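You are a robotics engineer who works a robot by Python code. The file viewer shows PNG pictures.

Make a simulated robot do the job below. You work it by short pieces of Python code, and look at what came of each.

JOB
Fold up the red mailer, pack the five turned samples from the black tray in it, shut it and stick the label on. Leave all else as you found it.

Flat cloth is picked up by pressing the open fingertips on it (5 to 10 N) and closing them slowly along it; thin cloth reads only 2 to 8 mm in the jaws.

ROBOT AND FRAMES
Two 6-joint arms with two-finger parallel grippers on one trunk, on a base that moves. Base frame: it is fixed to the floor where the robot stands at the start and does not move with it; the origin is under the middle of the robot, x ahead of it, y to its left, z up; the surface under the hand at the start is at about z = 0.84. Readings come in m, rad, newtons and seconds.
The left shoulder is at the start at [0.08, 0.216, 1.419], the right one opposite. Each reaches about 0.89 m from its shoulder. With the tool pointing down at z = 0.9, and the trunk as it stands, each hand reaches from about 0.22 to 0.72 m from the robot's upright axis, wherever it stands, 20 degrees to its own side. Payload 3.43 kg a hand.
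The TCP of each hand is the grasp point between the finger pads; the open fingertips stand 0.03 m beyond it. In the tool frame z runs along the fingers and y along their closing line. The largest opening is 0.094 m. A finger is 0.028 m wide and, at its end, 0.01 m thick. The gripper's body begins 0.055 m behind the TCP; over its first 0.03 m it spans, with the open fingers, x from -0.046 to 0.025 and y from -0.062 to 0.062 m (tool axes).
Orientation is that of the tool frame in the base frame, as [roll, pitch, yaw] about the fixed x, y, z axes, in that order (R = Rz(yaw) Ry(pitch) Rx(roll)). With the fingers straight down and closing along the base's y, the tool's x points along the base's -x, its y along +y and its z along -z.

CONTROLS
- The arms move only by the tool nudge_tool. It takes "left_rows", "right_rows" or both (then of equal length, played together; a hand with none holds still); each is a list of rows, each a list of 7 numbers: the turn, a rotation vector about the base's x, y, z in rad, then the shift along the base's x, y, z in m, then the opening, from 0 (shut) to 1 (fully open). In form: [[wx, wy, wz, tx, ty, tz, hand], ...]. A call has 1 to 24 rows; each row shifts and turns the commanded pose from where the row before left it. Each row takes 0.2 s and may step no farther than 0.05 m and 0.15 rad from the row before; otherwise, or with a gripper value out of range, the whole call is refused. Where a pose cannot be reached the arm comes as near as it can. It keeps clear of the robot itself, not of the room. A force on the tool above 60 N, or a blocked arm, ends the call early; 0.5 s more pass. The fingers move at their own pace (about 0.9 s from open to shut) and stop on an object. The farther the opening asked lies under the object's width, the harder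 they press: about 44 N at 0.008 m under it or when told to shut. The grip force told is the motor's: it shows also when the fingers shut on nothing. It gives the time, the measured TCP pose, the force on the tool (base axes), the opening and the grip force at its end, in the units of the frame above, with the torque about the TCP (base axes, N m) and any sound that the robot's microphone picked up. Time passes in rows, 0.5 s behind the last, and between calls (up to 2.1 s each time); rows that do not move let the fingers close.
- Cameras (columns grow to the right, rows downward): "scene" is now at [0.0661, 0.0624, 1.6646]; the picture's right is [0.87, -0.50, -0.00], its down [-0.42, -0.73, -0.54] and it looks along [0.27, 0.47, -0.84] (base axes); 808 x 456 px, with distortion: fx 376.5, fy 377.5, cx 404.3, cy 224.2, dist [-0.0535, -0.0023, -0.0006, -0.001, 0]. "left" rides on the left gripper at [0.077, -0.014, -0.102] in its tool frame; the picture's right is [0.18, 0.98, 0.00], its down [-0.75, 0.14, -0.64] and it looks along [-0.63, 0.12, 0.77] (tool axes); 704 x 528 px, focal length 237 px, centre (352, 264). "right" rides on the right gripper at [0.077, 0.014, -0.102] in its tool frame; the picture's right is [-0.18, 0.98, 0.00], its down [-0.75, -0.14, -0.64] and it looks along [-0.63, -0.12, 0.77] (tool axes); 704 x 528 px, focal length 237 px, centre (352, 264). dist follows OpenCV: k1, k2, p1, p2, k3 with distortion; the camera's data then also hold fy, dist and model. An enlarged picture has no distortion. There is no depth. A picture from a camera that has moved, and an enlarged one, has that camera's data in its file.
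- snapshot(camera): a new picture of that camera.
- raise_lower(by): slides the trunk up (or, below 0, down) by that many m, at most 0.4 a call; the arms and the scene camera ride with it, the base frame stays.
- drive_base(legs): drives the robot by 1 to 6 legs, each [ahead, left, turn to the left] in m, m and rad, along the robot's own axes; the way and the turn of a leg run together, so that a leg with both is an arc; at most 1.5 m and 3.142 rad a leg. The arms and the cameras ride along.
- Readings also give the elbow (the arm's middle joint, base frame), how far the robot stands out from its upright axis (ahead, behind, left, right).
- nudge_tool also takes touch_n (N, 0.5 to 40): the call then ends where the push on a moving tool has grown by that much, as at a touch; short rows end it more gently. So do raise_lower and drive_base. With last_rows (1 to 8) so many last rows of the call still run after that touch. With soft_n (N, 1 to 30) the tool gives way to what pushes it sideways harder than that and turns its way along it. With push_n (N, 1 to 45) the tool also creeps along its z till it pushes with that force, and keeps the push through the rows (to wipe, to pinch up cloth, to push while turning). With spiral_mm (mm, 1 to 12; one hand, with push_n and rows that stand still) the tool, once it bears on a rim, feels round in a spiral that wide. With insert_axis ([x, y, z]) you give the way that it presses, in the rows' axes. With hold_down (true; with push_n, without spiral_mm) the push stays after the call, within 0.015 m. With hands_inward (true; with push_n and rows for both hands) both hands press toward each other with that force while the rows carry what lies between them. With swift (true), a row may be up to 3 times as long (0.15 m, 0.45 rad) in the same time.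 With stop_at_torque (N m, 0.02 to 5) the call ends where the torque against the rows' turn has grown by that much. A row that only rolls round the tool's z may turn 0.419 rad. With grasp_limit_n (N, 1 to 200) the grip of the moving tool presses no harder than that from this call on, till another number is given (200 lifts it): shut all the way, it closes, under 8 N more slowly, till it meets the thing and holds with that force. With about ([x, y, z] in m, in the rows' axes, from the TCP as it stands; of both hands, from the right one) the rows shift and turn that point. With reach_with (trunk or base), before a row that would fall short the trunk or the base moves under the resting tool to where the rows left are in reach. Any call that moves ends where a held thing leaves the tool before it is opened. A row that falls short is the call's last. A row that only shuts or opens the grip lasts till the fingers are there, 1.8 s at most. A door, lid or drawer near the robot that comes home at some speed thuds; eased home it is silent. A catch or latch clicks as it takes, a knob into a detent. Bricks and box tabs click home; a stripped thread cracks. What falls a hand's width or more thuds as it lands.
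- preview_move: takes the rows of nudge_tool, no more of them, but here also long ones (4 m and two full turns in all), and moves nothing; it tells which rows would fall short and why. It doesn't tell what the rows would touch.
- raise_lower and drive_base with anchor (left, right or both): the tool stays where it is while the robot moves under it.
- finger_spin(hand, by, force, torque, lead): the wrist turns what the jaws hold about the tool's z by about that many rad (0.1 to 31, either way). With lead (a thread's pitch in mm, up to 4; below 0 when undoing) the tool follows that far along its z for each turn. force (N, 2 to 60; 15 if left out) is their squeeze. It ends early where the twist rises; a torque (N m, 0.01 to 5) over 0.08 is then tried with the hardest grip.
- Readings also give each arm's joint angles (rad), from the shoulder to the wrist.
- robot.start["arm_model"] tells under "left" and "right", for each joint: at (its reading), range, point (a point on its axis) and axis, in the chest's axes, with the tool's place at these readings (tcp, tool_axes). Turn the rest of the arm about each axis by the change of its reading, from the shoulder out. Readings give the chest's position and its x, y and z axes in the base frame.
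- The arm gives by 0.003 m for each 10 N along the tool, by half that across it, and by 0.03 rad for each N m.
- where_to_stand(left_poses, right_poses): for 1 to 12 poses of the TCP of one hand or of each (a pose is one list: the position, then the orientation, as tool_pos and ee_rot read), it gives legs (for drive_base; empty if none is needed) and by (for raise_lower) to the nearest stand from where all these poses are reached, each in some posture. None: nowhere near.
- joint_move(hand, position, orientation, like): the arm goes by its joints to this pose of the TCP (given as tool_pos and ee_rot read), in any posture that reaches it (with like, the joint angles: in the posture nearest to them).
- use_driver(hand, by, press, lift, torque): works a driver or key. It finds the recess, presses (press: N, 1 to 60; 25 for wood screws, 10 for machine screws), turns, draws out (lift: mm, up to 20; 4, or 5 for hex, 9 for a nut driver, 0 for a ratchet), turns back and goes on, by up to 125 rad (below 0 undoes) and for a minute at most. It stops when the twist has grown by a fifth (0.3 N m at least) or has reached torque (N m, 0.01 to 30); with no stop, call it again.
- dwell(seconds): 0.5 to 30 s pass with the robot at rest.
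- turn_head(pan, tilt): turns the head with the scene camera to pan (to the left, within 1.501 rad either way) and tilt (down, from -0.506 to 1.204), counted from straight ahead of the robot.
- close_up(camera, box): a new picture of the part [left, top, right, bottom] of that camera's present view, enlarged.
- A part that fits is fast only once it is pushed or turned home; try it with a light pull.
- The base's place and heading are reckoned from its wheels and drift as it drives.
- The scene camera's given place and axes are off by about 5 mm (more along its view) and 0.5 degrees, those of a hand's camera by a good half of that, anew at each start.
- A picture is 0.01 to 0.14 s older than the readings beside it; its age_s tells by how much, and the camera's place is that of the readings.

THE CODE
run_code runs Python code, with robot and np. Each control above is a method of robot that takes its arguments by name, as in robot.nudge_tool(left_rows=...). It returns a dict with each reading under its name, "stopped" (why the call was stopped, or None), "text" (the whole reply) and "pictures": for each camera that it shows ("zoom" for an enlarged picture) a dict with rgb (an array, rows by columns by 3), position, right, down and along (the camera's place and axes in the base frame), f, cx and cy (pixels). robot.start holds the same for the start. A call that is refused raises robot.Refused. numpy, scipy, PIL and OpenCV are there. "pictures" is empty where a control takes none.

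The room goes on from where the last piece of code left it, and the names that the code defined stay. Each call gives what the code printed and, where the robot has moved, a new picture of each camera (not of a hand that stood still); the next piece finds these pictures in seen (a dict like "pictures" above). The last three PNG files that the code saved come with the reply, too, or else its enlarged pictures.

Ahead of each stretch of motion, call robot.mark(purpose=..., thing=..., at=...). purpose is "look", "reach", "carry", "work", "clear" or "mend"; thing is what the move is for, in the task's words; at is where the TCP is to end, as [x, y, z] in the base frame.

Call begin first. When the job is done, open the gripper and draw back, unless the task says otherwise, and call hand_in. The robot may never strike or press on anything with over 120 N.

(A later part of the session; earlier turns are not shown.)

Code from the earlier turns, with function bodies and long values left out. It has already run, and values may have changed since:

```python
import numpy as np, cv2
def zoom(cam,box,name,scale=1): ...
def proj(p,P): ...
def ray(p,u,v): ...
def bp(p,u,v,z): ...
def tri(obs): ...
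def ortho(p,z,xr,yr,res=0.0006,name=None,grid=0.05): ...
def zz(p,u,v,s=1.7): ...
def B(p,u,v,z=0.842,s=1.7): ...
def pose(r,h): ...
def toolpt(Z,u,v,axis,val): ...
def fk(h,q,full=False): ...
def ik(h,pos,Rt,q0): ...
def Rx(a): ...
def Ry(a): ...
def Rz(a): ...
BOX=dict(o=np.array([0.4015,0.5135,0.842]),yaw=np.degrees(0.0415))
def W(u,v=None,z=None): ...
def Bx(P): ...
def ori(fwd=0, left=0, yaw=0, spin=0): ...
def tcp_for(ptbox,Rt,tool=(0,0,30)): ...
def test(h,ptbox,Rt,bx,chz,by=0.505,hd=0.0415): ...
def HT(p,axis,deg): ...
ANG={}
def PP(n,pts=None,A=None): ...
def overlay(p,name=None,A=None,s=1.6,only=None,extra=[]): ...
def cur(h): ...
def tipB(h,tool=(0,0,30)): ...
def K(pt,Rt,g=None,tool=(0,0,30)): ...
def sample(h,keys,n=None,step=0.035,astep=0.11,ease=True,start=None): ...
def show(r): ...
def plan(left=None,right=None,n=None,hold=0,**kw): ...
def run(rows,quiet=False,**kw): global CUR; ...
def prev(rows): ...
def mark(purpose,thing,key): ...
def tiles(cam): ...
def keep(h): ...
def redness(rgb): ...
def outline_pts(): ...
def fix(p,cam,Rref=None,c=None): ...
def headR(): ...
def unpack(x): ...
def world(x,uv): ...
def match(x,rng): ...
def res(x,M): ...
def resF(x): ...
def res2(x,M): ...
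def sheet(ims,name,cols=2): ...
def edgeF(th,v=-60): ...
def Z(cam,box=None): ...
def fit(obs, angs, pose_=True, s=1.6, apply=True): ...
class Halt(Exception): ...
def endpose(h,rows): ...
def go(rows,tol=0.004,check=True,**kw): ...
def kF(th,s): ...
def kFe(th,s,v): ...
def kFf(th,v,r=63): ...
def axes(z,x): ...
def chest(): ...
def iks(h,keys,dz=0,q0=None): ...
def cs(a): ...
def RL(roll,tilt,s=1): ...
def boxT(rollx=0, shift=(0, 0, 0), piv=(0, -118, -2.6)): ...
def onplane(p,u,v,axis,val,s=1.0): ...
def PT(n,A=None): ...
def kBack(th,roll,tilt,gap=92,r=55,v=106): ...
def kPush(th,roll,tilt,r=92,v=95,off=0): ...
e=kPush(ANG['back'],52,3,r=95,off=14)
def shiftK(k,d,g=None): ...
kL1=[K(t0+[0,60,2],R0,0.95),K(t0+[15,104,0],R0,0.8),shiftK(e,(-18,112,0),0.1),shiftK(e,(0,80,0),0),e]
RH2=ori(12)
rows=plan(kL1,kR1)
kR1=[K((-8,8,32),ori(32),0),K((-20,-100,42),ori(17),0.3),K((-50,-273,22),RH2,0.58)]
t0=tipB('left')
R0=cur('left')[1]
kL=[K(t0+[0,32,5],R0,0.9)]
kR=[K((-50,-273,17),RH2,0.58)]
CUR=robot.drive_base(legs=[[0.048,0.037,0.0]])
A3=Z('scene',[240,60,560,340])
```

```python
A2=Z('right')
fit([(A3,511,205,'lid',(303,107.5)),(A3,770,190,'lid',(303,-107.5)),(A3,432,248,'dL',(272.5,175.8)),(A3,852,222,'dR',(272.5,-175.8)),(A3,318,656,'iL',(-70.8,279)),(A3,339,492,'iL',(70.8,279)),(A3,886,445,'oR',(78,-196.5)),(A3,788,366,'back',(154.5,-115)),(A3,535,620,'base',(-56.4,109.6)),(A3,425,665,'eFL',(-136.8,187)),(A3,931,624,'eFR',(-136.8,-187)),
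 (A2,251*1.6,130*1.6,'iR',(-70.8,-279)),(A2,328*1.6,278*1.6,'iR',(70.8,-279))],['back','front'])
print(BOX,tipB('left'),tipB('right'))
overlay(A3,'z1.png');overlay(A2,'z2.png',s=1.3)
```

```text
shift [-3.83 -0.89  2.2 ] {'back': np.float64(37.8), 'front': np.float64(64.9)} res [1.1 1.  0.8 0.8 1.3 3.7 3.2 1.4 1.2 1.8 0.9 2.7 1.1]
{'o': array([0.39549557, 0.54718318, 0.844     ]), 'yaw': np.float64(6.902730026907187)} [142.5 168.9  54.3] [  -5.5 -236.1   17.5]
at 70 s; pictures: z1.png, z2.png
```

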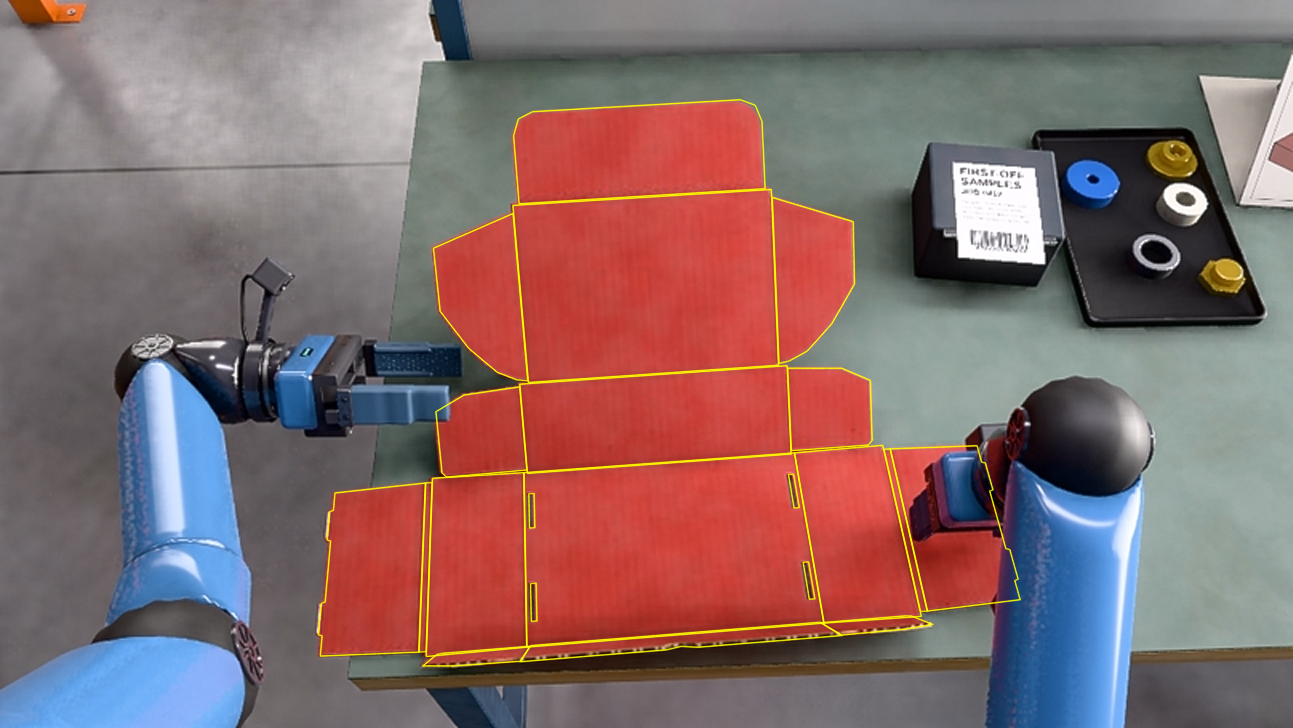

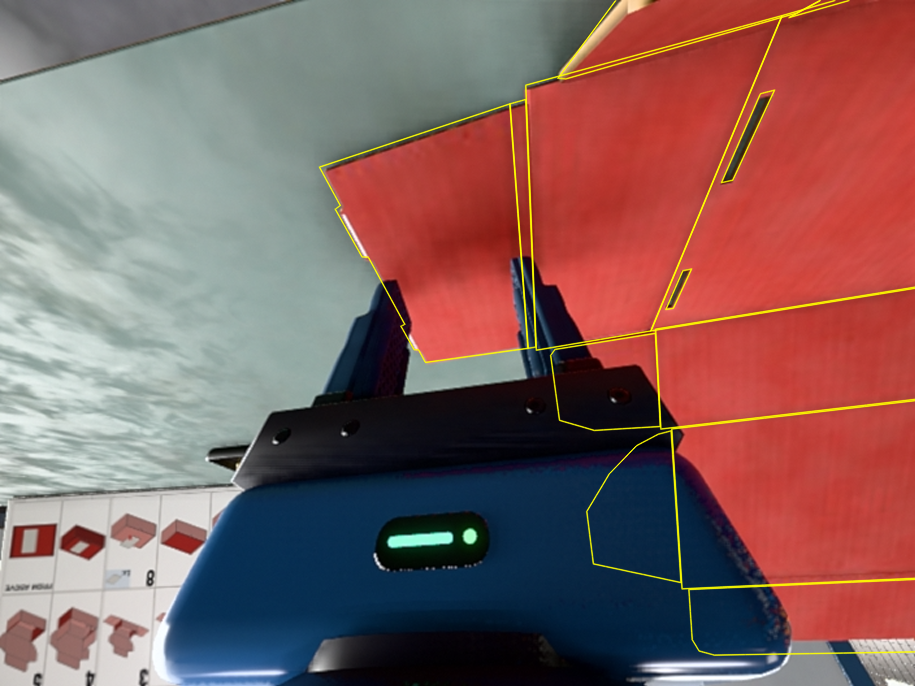

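```python
RE=RL(40,6)
kL=[K((160,172,52),RL(48,5),0.35),K((181,165,47),RE,0),K((183,130,46),RE,0),K((183,95,46),RE,0)]
RH2=ori(12)
kR=[K((0,-238,7),RH2,0.58)]
iks('left',kL)
rows=plan(kL,kR,n=10)
for i,r_ in enumerate(rows['left_rows']): r_[6]=[0.6,0.3,0,0,0,0,0,0,0,0][i]
print(np.round(np.cumsum(np.array(rows['left_rows'])[:,3:6],0)@Rz(BOX['yaw'])*1000).tolist())
prev(rows)
```

```text
left [160. 202.  55.] [ 0.4   0.43  0.    0.9   1.4  -1.86  2.03] 0.0
   left [181. 195.  50.] [ 0.38  0.51  0.    0.76  1.38 -1.82  2.11] 0.0
   left [183. 160.  49.] [ 0.31  0.48  0.    0.81  1.41 -1.76  2.14] 0.0
   left [183. 125.  49.] [ 0.24  0.45  0.    0.86  1.43 -1.69  2.17] 0.0
[[2.0, 2.0, -0.0], [6.0, 3.0, -0.0], [11.0, 3.0, -1.0], [19.0, 3.0, -2.0], [31.0, -1.0, -5.0], [38.0, -7.0, -7.0], [39.0, -30.0, -7.0], [39.0, -49.0, -7.0], [39.0, -62.0, -7.0], [39.0, -74.0, -7.0]]
10 rows: every row is in reach
at 70 s; pictures: scene
```

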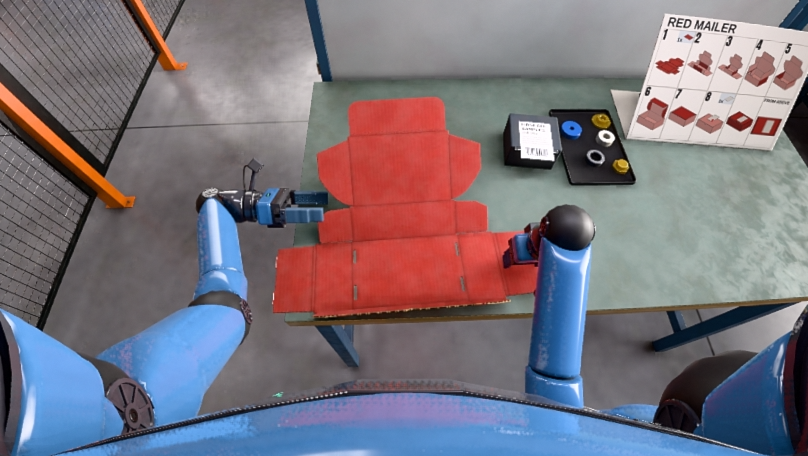

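```python
mark('reach','red mailer: behind the lid',kL[-1])
go(rows)
mark('work','red mailer: hold the right flap down',K((0,-238,3),RH2))
run({'right_rows':[[0,0,0,0,0,-0.002,0.58]]*2+[[0,0,0,0,0,0,0.58]]*3},push_n=36,insert_axis=[0,0,-1],hold_down=True)
HOLD={'right':36}
overlay(Z('scene',[240,60,560,340]),'z1.png')
```

```text
t=72.4 stopped=None
left tip [183.4  93.6  44.3] F [-0.2 -0.1  0.2] T [-0.05, -0.02, 0.02] open 0.0000 grip 34.1
right tip [  -0.8 -237.2    6.4] F [-0.6  0.2 -0.4] T [-0.01, 0.0, -0.02] open 0.0548 grip 0.1
left joints allow a turn about the tool's z of: [5.061, -0.698]
right joints allow a turn about the tool's z of: [3.142, -2.793]
chest z 1.341
t=73.6 stopped=None
left tip [180.5  94.9  47.1] F [-1.1 -0.3  0.5] T [-0.02, -0.01, -0.01] open 0.0000 grip 34.0
right tip [  -0.8 -238.8    1.9] F [-3.6 -2.1 37.5] T [0.02, 0.38, 0.0] open 0.0546 grip 0.1
right joints allow a turn about the tool's z of: [3.142, -2.793]
chest z 1.341
at 74 s; pictures: scene, right, left, z1.png
```

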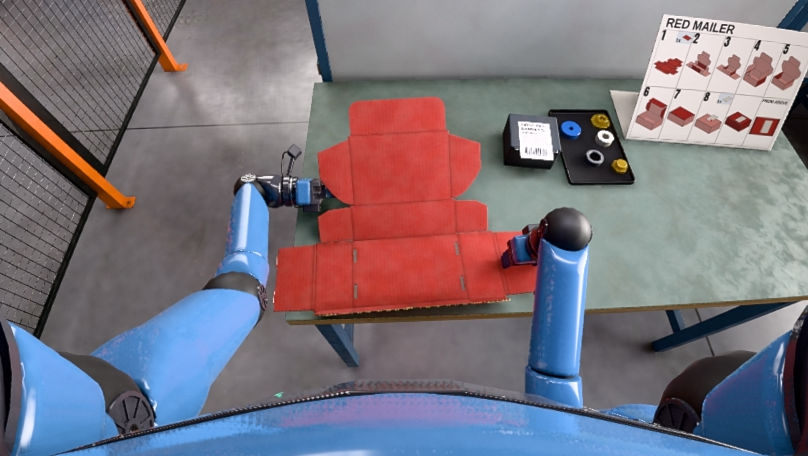

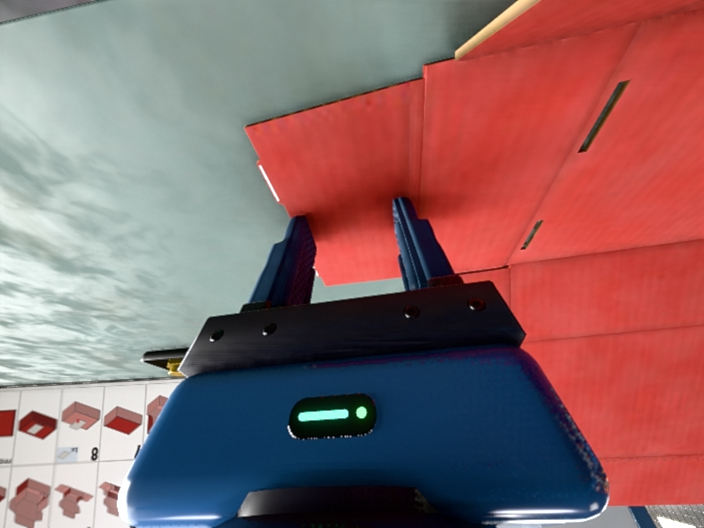

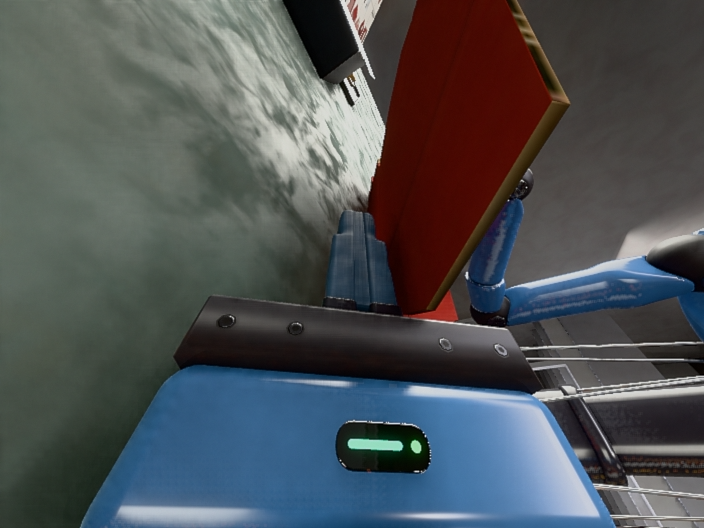

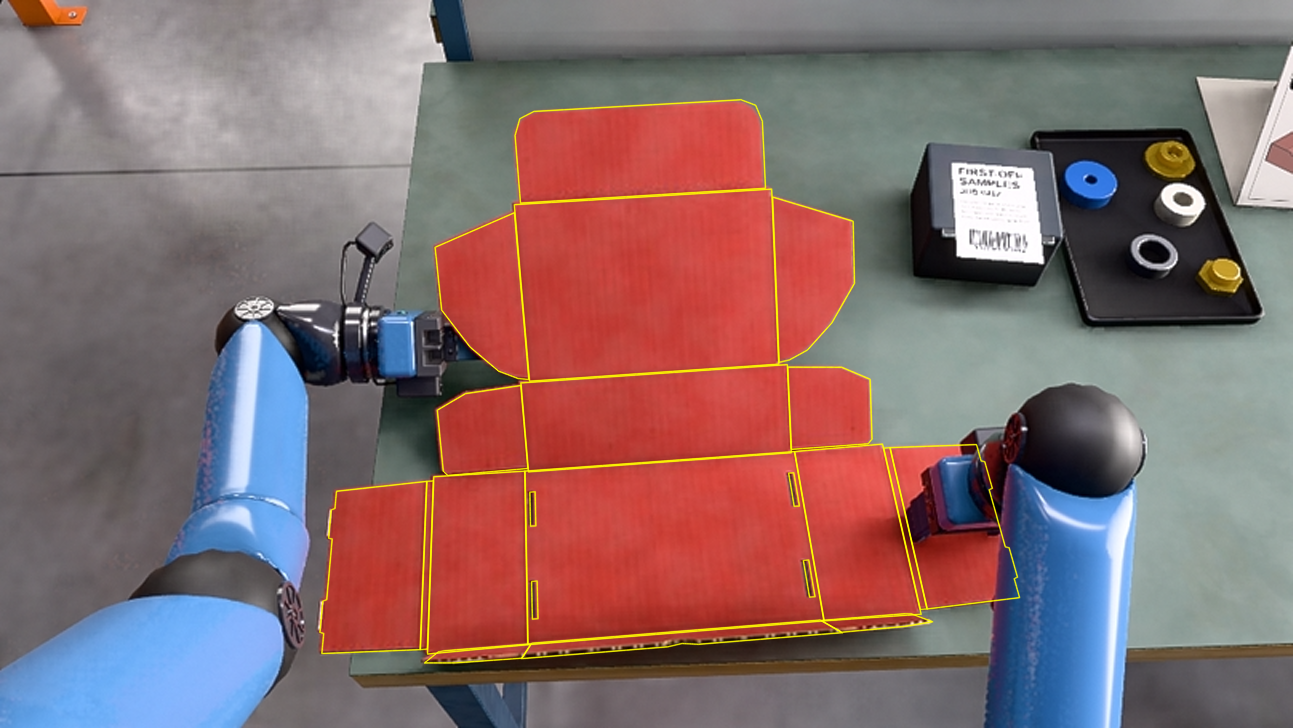

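```python
def kPush(th,roll,tilt,r,y,xo,v=102):
    return K(PP('back',[(77+r,v,-2.6)],{'back':th,'lid':0})[0],RL(roll,tilt),0,(xo,y,30))
ARC=[kPush(*a) for a in((45,45,4,109,13.5,0),(65,65,3,109,13.5,0),(88,86,3,109,13.5,0),(102,90,4,96,13.5,-14),(116,90,7,96,13,-14),(131,90,12,96,12,-14),(146,90,19,96,10,-14),(161,90,26,96,9,-14))]
iks('left',ARC)
rows=plan(ARC,n=17,hold=6)
mark('work','red mailer: crease the back wall',ARC[-1])
go(rows,tol=0.012)
ANG.update(back=158,front=58)
A3=Z('scene',[240,160,560,400]);overlay(A3,'z1.png');print(tipB('left',(-14,9,30)))
```

```text
left [165. 133.  67.] [ 0.26  0.38  0.    1.    1.47 -1.73  2.16] 0.0
   left [136. 132.  93.] [ 0.27  0.27  0.    1.24  1.51 -1.75  1.94] 0.0
   left [ 96. 132. 108.] [ 0.29  0.14  0.    1.46  1.52 -1.78  1.67] 0.0
   left [ 72. 131. 109.] [ 0.3   0.08  0.    1.56  1.51 -1.79  1.63] 0.0
   left [ 49. 130. 103.] [ 0.3   0.01  0.    1.65  1.46 -1.8   1.64] 0.0
   left [ 27. 128.  92.] [ 0.3  -0.05  0.    1.74  1.38 -1.81  1.65] 0.0
   left [  8. 126.  76.] [ 0.29 -0.1   0.    1.82  1.26 -1.81  1.65] 0.0
   left [ -4. 123.  57.] [ 0.26 -0.14  0.    1.87  1.14 -1.8   1.64] 0.0
t=78.4 stopped=None
left tip [-5.9 96.5 51.9] F [-3.8  0.6 24.1] T [-0.49, -0.02, -0.08] open 0.0000 grip 34.1
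right tip [  -0.8 -238.6    2.1] F [ 1.1 -2.5 36.2] T [0.04, 0.25, 0.19] open 0.0546 grip 0.1
left joints allow a turn about the tool's z of: [4.538, -1.222]
chest z 1.341
[-14.8 102.3  39.2]
at 78 s; pictures: scene, left, z1.png
```

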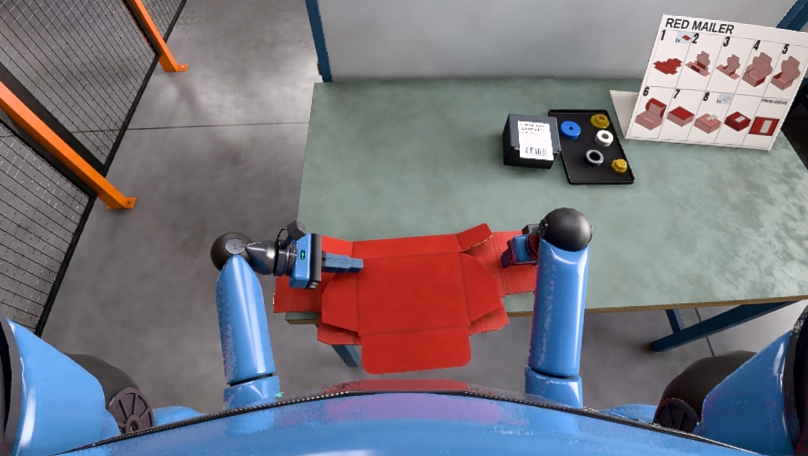

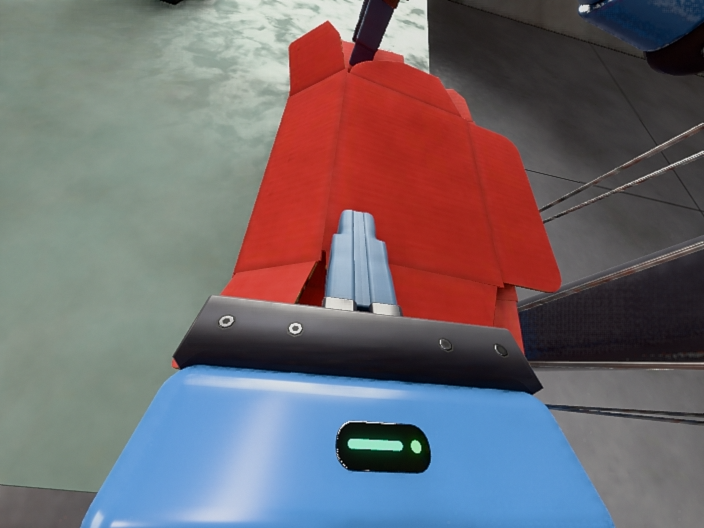

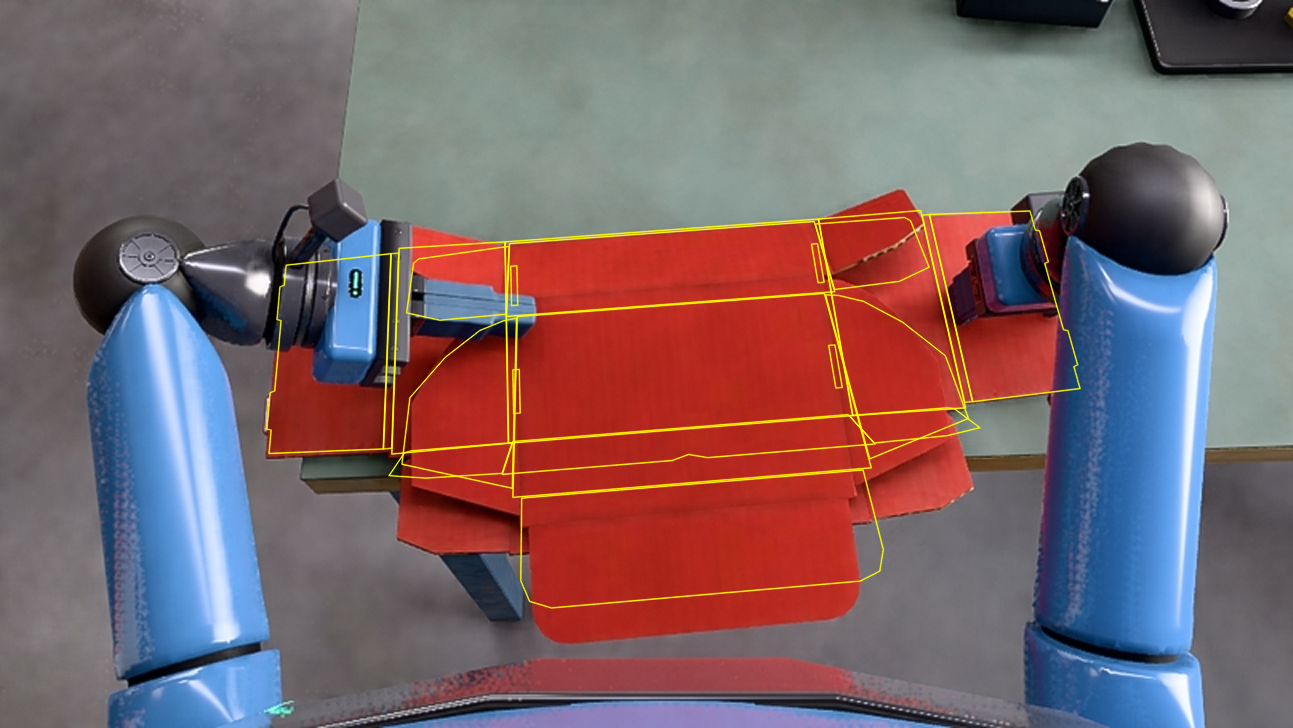

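```python
A1=Z('left');ANG.update(back=140,lid=40,front=15,eBR=-30,eBL=-30,eFL=0,eFR=0)
fit([(A3,523,527,'lid',(303,107.5,-2.6)),(A3,857,498,'lid',(303,-107.5,-2.6)),(A3,904,189,'eBR',(84,-187,-2.6)),(A3,922,223,'eBR',(136.8,-187,-2.6)),(A3,833,273,'back',(154.5,-115,-2.6)),(A3,398,540,'eFL',(-136.8,187)),(A3,973,486,'eFR',(-136.8,-187)),(A3,437,554,'eFL',(-149,162.3)),
(A1,327*1.6,20*1.6,'eBR',(136.8,-187,-2.6)),(A1,288*1.6,46*1.6,'eBR',(84,-187,-2.6)),(A1,498*1.6,288*1.6,'lid',(303,107.5,-2.6)),(A1,472*1.6,122*1.6,'lid',(303,-107.5,-2.6))],['back','lid','eBR','front'],pose_=False)
overlay(A1,'z1.png')
A2=Z('right');overlay(A2,'z2.png')
```

```text
shift [-0.  0.  0.] {'back': np.float64(149.4), 'lid': np.float64(38.5), 'eBR': np.float64(-20.4), 'front': np.float64(8.2)} res [2.  1.4 1.9 3.  2.2 2.3 1.8 1.3 4.4 8.8 1.9 7.9]
at 80 s; pictures: z1.png, z2.png
```

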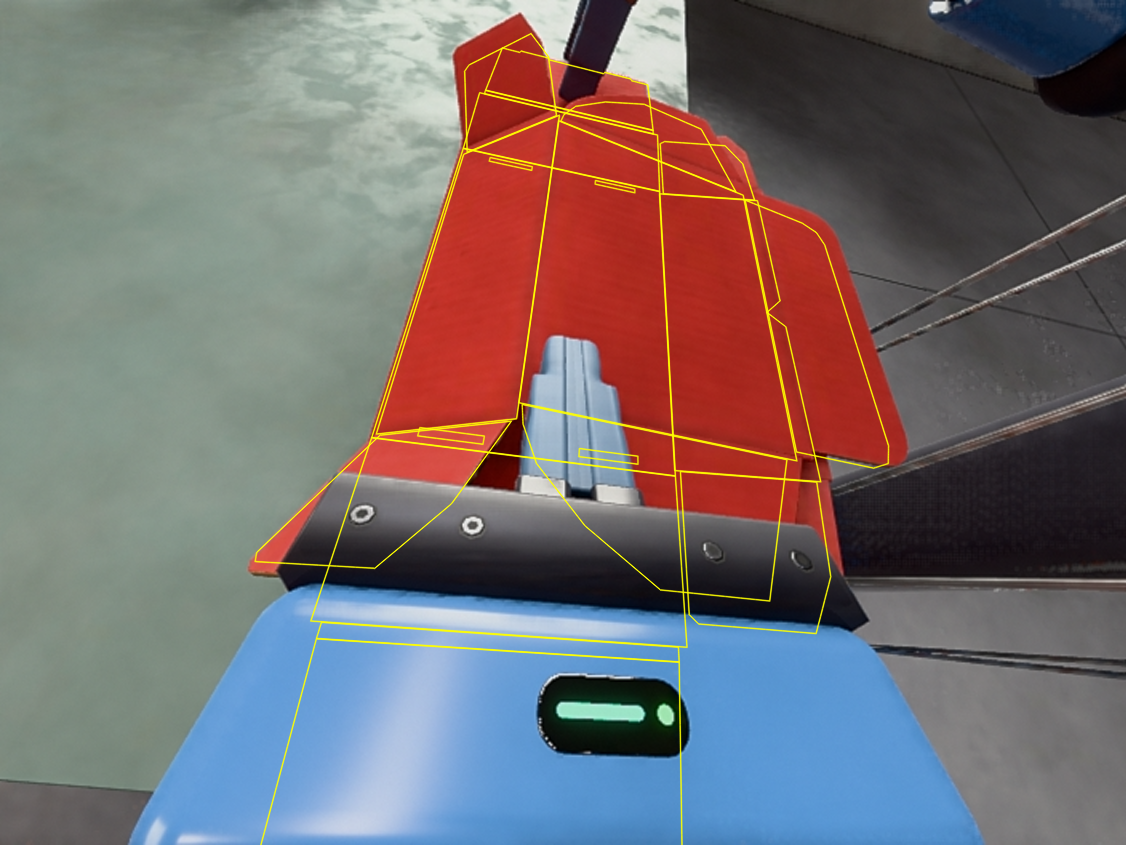

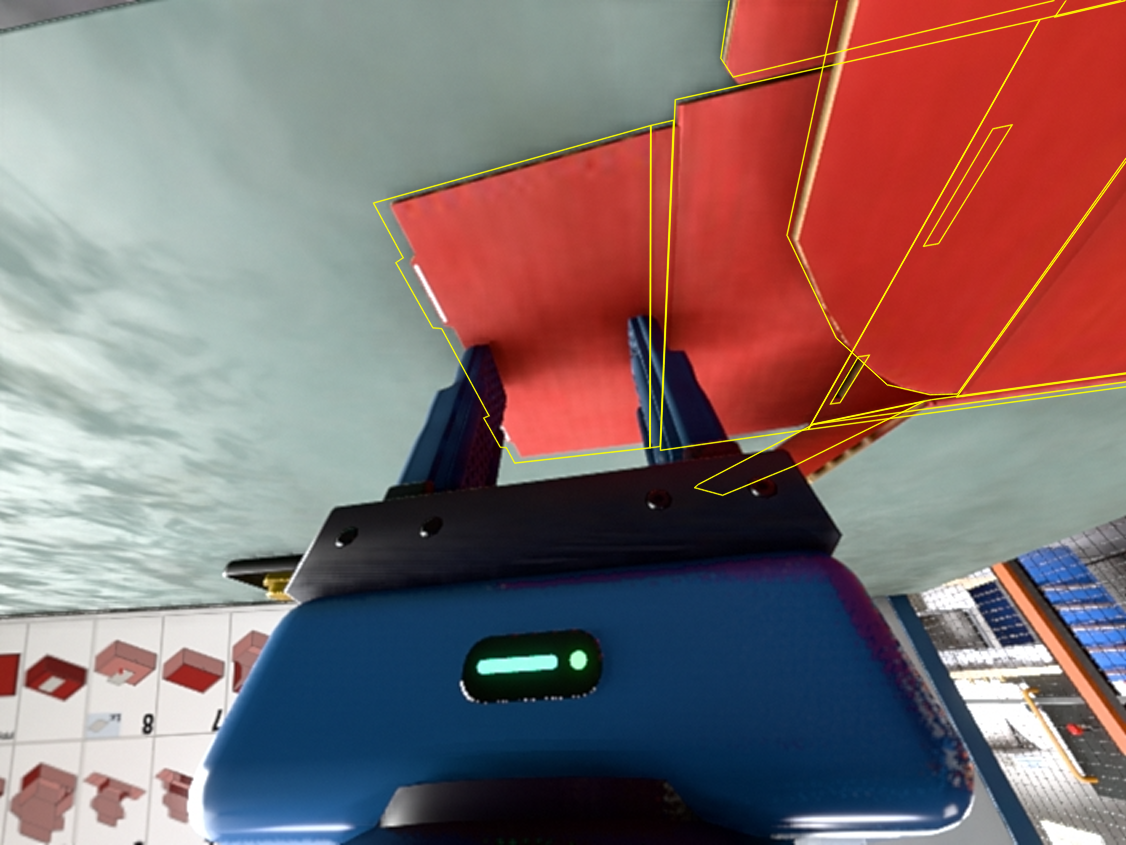

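```python
BACKARC=[ARC[6],ARC[5],ARC[4],ARC[3],ARC[2],kPush(58,70,3,104,13.5,0)]
c0=endpose('left',[])  # the command lies deeper than the measured pose by the sag under load
sag=ARC[-1][0]-c0[0]
rows={'left_rows':sample('left',BACKARC,12,start=ARC[-1][:2])};rows['left_rows']+=[[0,0,0,0,0,0,0]]*2
mark('clear','red mailer: back wall',BACKARC[-1])
go(rows,tol=0.02)
ANG.update(back=72,lid=18,front=50,eBR=-10,eBL=-10)
A3=Z('scene',[240,100,560,380]);overlay(A3,'z1.png');A1=Z('left');overlay(A1,'z2.png')
```

```text
t=83.8 stopped=None
left tip [148.4 101.5  81.7] F [ 0.1 -0.2 -0.3] T [-0.01, 0.02, 0.01] open 0.0000 grip 34.1
right tip [  -0.8 -238.7    1.9] F [-1.8 -2.6 37.2] T [0.01, 0.37, 0.2] open 0.0546 grip 0.0
left joints allow a turn about the tool's z of: [4.712, -1.047]
chest z 1.339
at 84 s; pictures: scene, left, z1.png, z2.png
```

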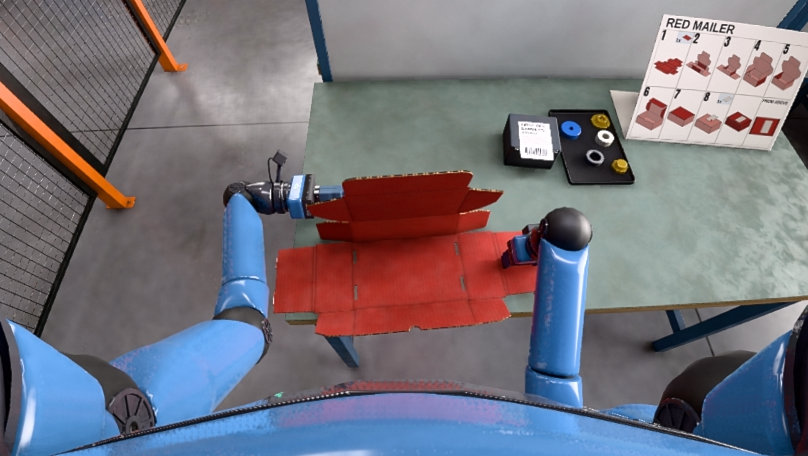

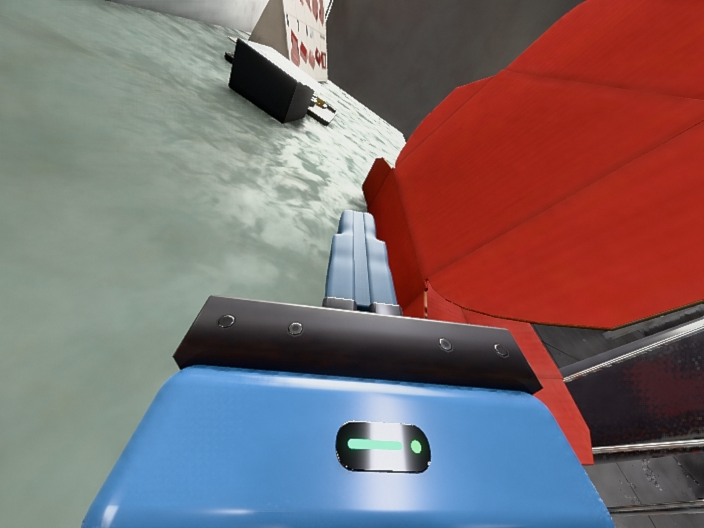

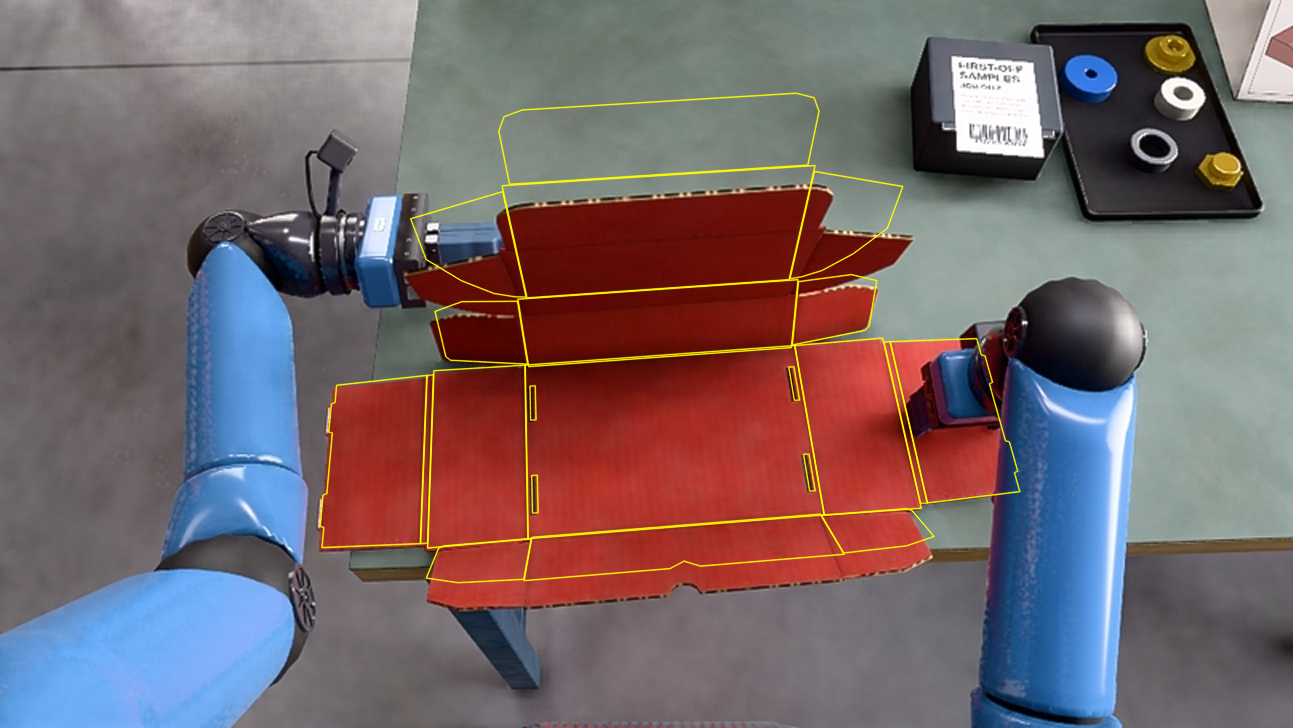

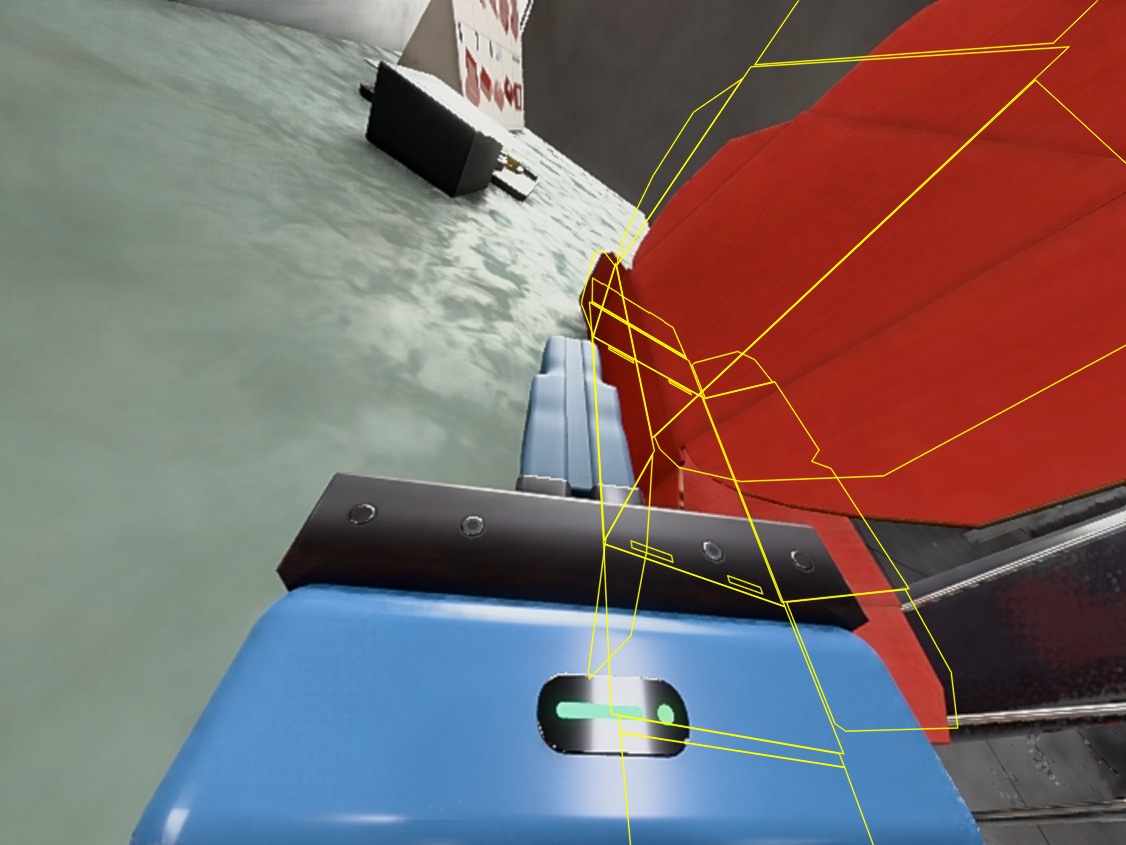

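```python
ANG.update(back=84,lid=16,front=30,eBR=-15,eBL=-15)
fit([(A3,406,277,'dL',(272.5,175.8)),(A3,913,238,'dR',(272.5,-175.8)),(A3,513,317,'back',(154.5,115)),(A3,802,297,'back',(154.5,-115)),(A3,431,323,'eBL',(136.8,187)),(A3,876,288,'eBR',(136.8,-187)),(A3,427,598,'eFL',(-136.8,187)),(A3,933,556,'eFR',(-136.8,-187)),(A3,670,593,'front',(-154.5,11)),(A3,700,591,'front',(-154.5,-11)),
(A1,683,450,'back',(154.5,115,-2.6)),(A1,978,526,'dL',(220.5,175.6,-2.6)),(A1,731,141,'dR',(272.5,-175.8,-2.6))],['back','lid','eBR','eBL','front'],pose_=False)
overlay(A3,'z1.png')
```

```text
shift [-0.  0.  0.] {'back': np.float64(85.8), 'lid': np.float64(18.0), 'eBR': np.float64(-13.2), 'eBL': np.float64(-8.8), 'front': np.float64(34.4)} res [2.5 2.2 3.3 0.8 1.1 2.7 1.3 0.5 0.8 0.9 4.2 3.1 2.3]
at 84 s; pictures: z1.png
```

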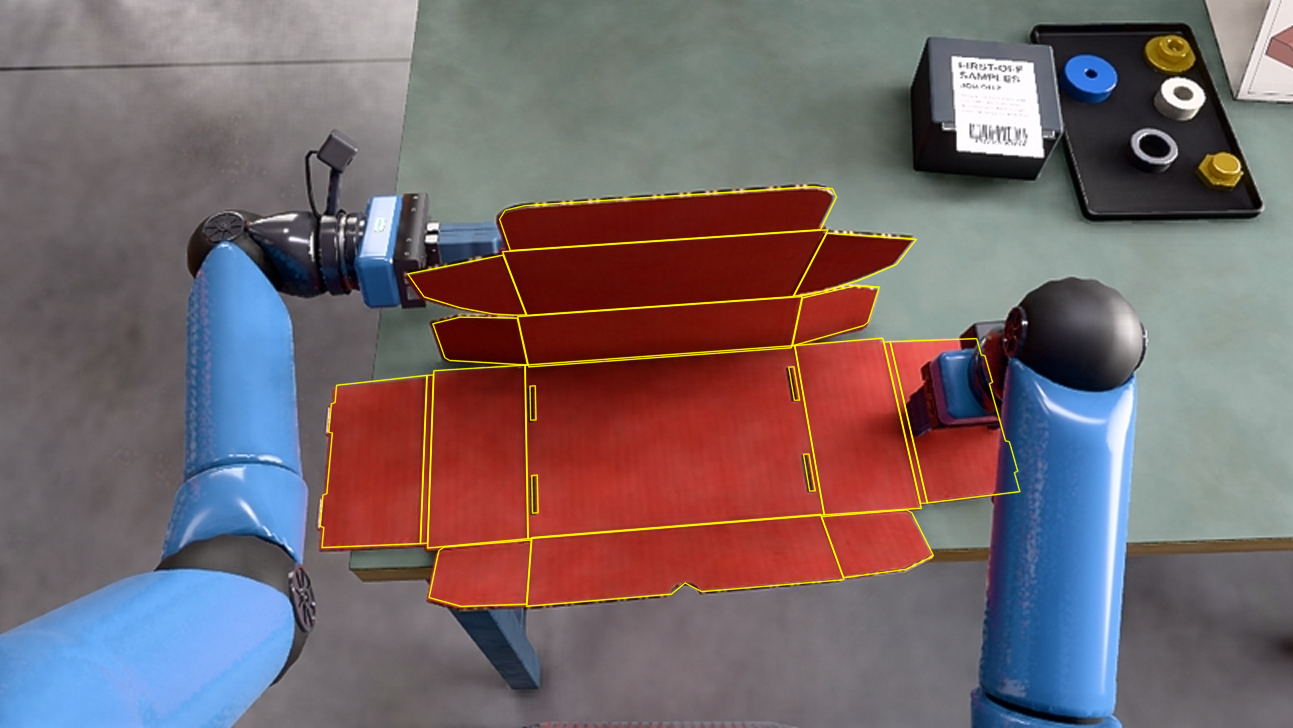

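```python
TIP=np.array([(x,y,29.5) for x in(-14,14) for y in(-8,8)],float)
def push_key(panel,pt,A,Rt,off=0,g=0,pts=TIP,side=-1):
    # fingertips against the panel's outer (side=-1) or inner (+1) face, their middle over the flat point pt
    AA=dict(ANG);AA.update(A);T=PT(panel,AA);n=side*T[:3,2]
    P=PP(panel,[(*pt,-2.6 if side<0 else 0)],AA)[0];Rb=Rz(BOX['yaw']).T@Rt
    d=((pts-[0,0,30])@Rb.T@n).min()
    return K(P+n*(off-d),Rt,g)
def RS(roll,tilt,yaw=0,s=1):
    # fingers pointing in from side s (1 left, -1 right), tipped down by tilt, swung toward the back by yaw
    Rb=Rz(BOX['yaw']);return Rb@Rz(s*yaw)@Rb.T@RL(roll,tilt,s)
def earB(s,seq,h=30,b=52):
    n='eB'+('L' if s>0 else 'R')
    return [push_key(n,(77+h,s*(115.3+b)),{n:ph,'back':w},RS(90,tl,yw,s),off) for ph,w,yw,tl,off in seq]
kE=earB(1,[(-9,86,0,18,10),(15,89,0,19,0),(45,90,6,20,0),(75,89,15,20,0),(105,87,25,20,0),(130,83,32,20,0),(152,79,36,20,0)])
k0=[K((140,135,50),RL(84,12),0)]
iks('left',k0+kE);print([np.round(Bx(k[0]+k[1]@[0,0,0.03])).tolist() for k in kE])
rows=plan(k0+kE,n=17,hold=3);prev(rows)
```

```text
left [140. 164.  56.] [ 0.33  0.31  0.    1.18  1.33 -1.79  1.55] 0.0
   left [106. 192.  36.] [ 0.4   0.22  0.    1.3   1.23 -1.86  1.43] 0.0
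   left [ 74. 197.  39.] [ 0.43  0.13  0.    1.44  1.22 -1.9   1.46] 0.0
   left [ 45. 187.  39.] [ 0.45 -0.01  0.    1.62  1.22 -1.83  1.52] 0.0
   left [ 22. 165.  40.] [ 0.42 -0.17  0.    1.79  1.22 -1.66  1.59] 0.0
   left [ 15. 134.  42.] [ 0.31 -0.31  0.    1.91  1.21 -1.39  1.67] 0.0
   left [ 23. 110.  44.] [ 0.17 -0.36  0.    1.95  1.17 -1.14  1.77] 0.0
   left [37. 95. 44.] [ 0.07 -0.35  0.    1.95  1.13 -0.99  1.85] 0.0
[[106.0, 164.0, 27.0], [74.0, 168.0, 29.0], [47.0, 159.0, 29.0], [30.0, 138.0, 30.0], [27.0, 108.0, 31.0], [38.0, 86.0, 34.0], [53.0, 72.0, 34.0]]
20 rows: every row is in reach
at 84 s; pictures: scene
```

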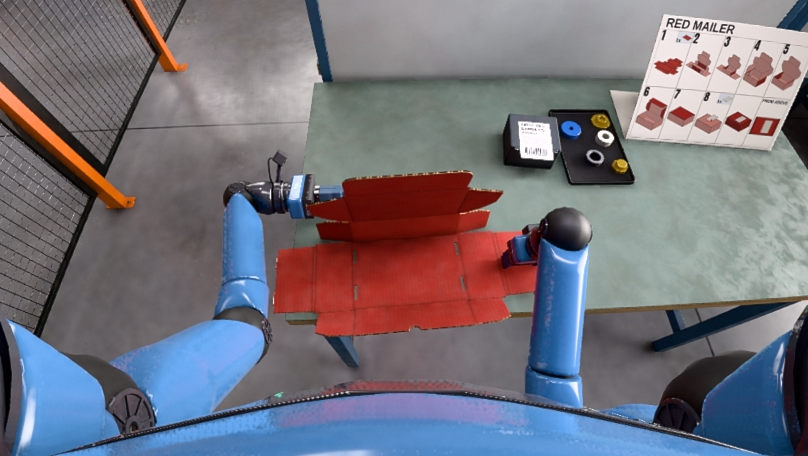

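```python
mark('work','red mailer: fold the back left ear in',kE[-1])
go(rows,tol=0.008)
ANG.update(eBL=150,back=80)
A3=Z('scene',[280,140,500,340]);overlay(A3,'z1.png');A1=Z('left');overlay(A1,'z2.png',s=1.3)
```

```text
t=88.3 stopped=None
left tip [53.6 73.7 31.3] F [-0.5 -0.5  0.8] T [-0.02, -0.04, 0.03] open 0.0000 grip 33.7
right tip [  -0.8 -239.     1.9] F [-2.8 -3.2 37.3] T [0.02, 0.35, 0.39] open 0.0546 grip 0.1
left joints allow a turn about the tool's z of: [4.712, -1.047]
chest z 1.339
at 88 s; pictures: scene, left, z1.png, z2.png
```

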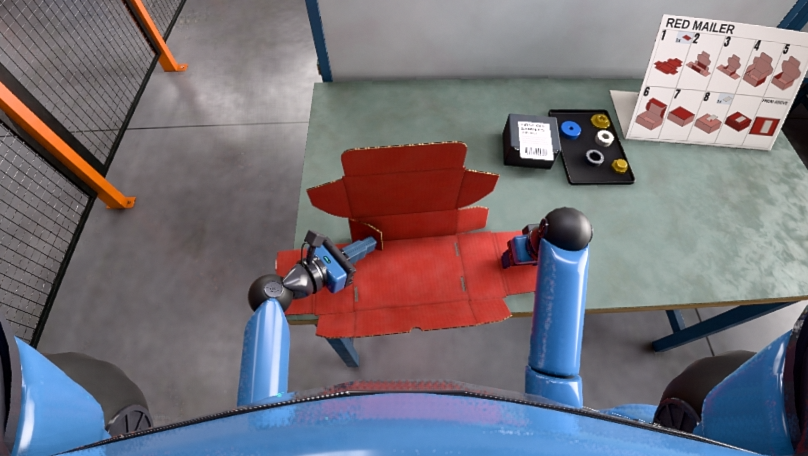

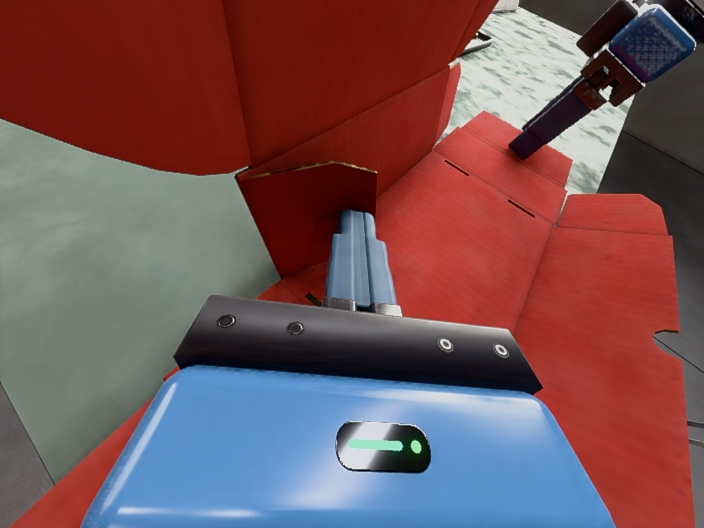

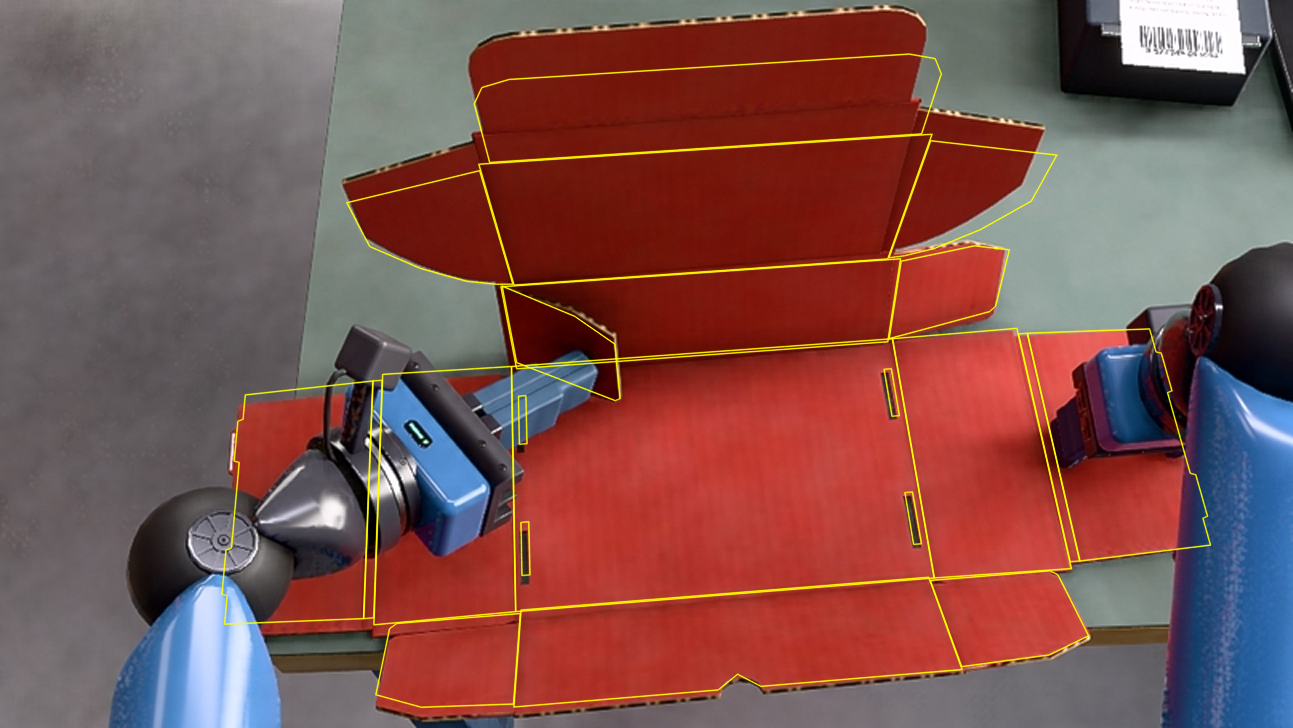

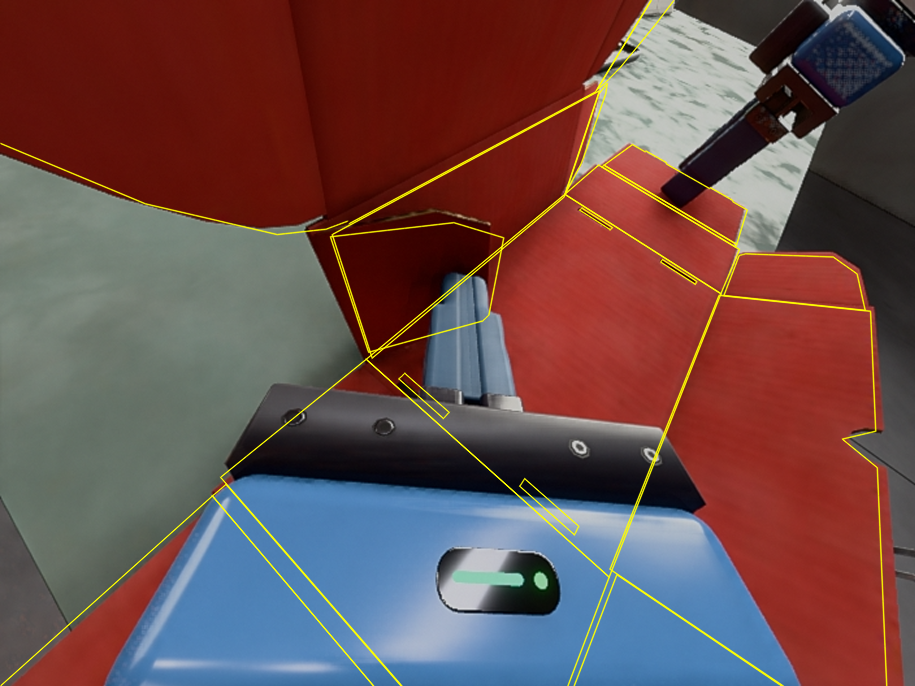

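```python
fit([(A3,238,406,'iL',(70.8,279)),(A3,373,635,'oL',(-78,196.5)),(A3,1016,330,'oR',(78,-196.5)),(A3,1070,569,'oR',(-78,-196.5)),(A3,521,584,'base',(-56.4,114.1)),(A3,920,548,'base',(-56.4,-114.1)),(A3,377,707,'eFL',(-136.8,187)),(A3,1090,637,'eFR',(-136.8,-187)),(A3,343,182,'dL',(272.5,175.8)),(A3,1044,126,'dR',(272.5,-175.8)),(A3,495,286,'back',(154.5,115)),(A3,615,334,'eBL',(136.8,187))],['front','back','lid','eBL'])
def frontKeys(seq,v=92,r=62):
    return [push_key('front',(-77-r,v),{'front':th},RS(ro,tl,yw),off) for th,ro,yw,tl,off in seq]
kFw=frontKeys([(33,100,14,6,12),(50,100,14,8,0),(75,100,16,14,0),(100,100,18,24,0),(125,100,20,36,0),(143,100,20,44,0)])
k0=[K((5,135,50),RS(90,20,32),0),K((-90,130,95),RS(95,14,22),0),K((-178,105,62),RS(100,8,14),0),K((-172,96,22),RS(100,6,14),0)]
iks('left',k0+kFw);print([np.round(Bx(k[0]+k[1]@[0,0,0.03])).tolist() for k in kFw])
rows=plan(k0+kFw,n=24);prev(rows)
```

```text
shift [-3.83  0.69  0.8 ] {'front': np.float64(34.3), 'back': np.float64(75.2), 'lid': np.float64(16.6), 'eBL': np.float64(154.6)} res [1.2 0.5 1.8 0.7 0.1 0.8 0.5 0.3 0.4 0.4 0.8 0.2]
   left [-10. 159.  60.] [ 0.44 -0.44  0.    2.06  1.2  -1.39  1.69] 0.0
   left [-101.  157.  102.] [ 0.71 -0.59  0.    2.21  1.33 -1.8   1.48] 0.0
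   left [-185.  134.   66.] [ 0.83 -0.71  0.    2.08  1.3  -2.01  1.1 ] 0.067
   left [-179.  125.   25.] [ 0.85 -0.66  0.    1.89  1.28 -2.01  0.97] 0.009
   left [-152.  121.   11.] [ 0.68 -0.59  0.    1.82  1.35 -1.85  1.01] 0.0
   left [-136.  121.   41.] [ 0.6  -0.6   0.    1.95  1.37 -1.79  1.13] 0.0
   left [-112.  120.   63.] [ 0.5  -0.59  0.    2.09  1.31 -1.67  1.29] 0.0
   left [-86. 118.  74.] [ 0.35 -0.56  0.    2.21  1.15 -1.55  1.48] 0.0
   left [-60. 115.  75.] [ 0.18 -0.49  0.    2.29  0.9  -1.5   1.7 ] 0.0
   left [-42. 112.  67.] [ 0.07 -0.41  0.    2.28  0.73 -1.53  1.81] 0.0
[[-145.0, 92.0, 8.0], [-129.0, 92.0, 36.0], [-104.0, 92.0, 56.0], [-77.0, 92.0, 62.0], [-52.0, 92.0, 57.0], [-35.0, 92.0, 46.0]]
24 rows: left hand would fall short: row 4, 5, 6, 7, 8, 9, 10, 11 (row 4: the arm would meet the robot's body; short by 0.003 m and 0.0 rad; another posture of the arm reaches the last pose; with reach_with the robot looks for a place from which the rows are in reach)
at 88 s; pictures: scene
```

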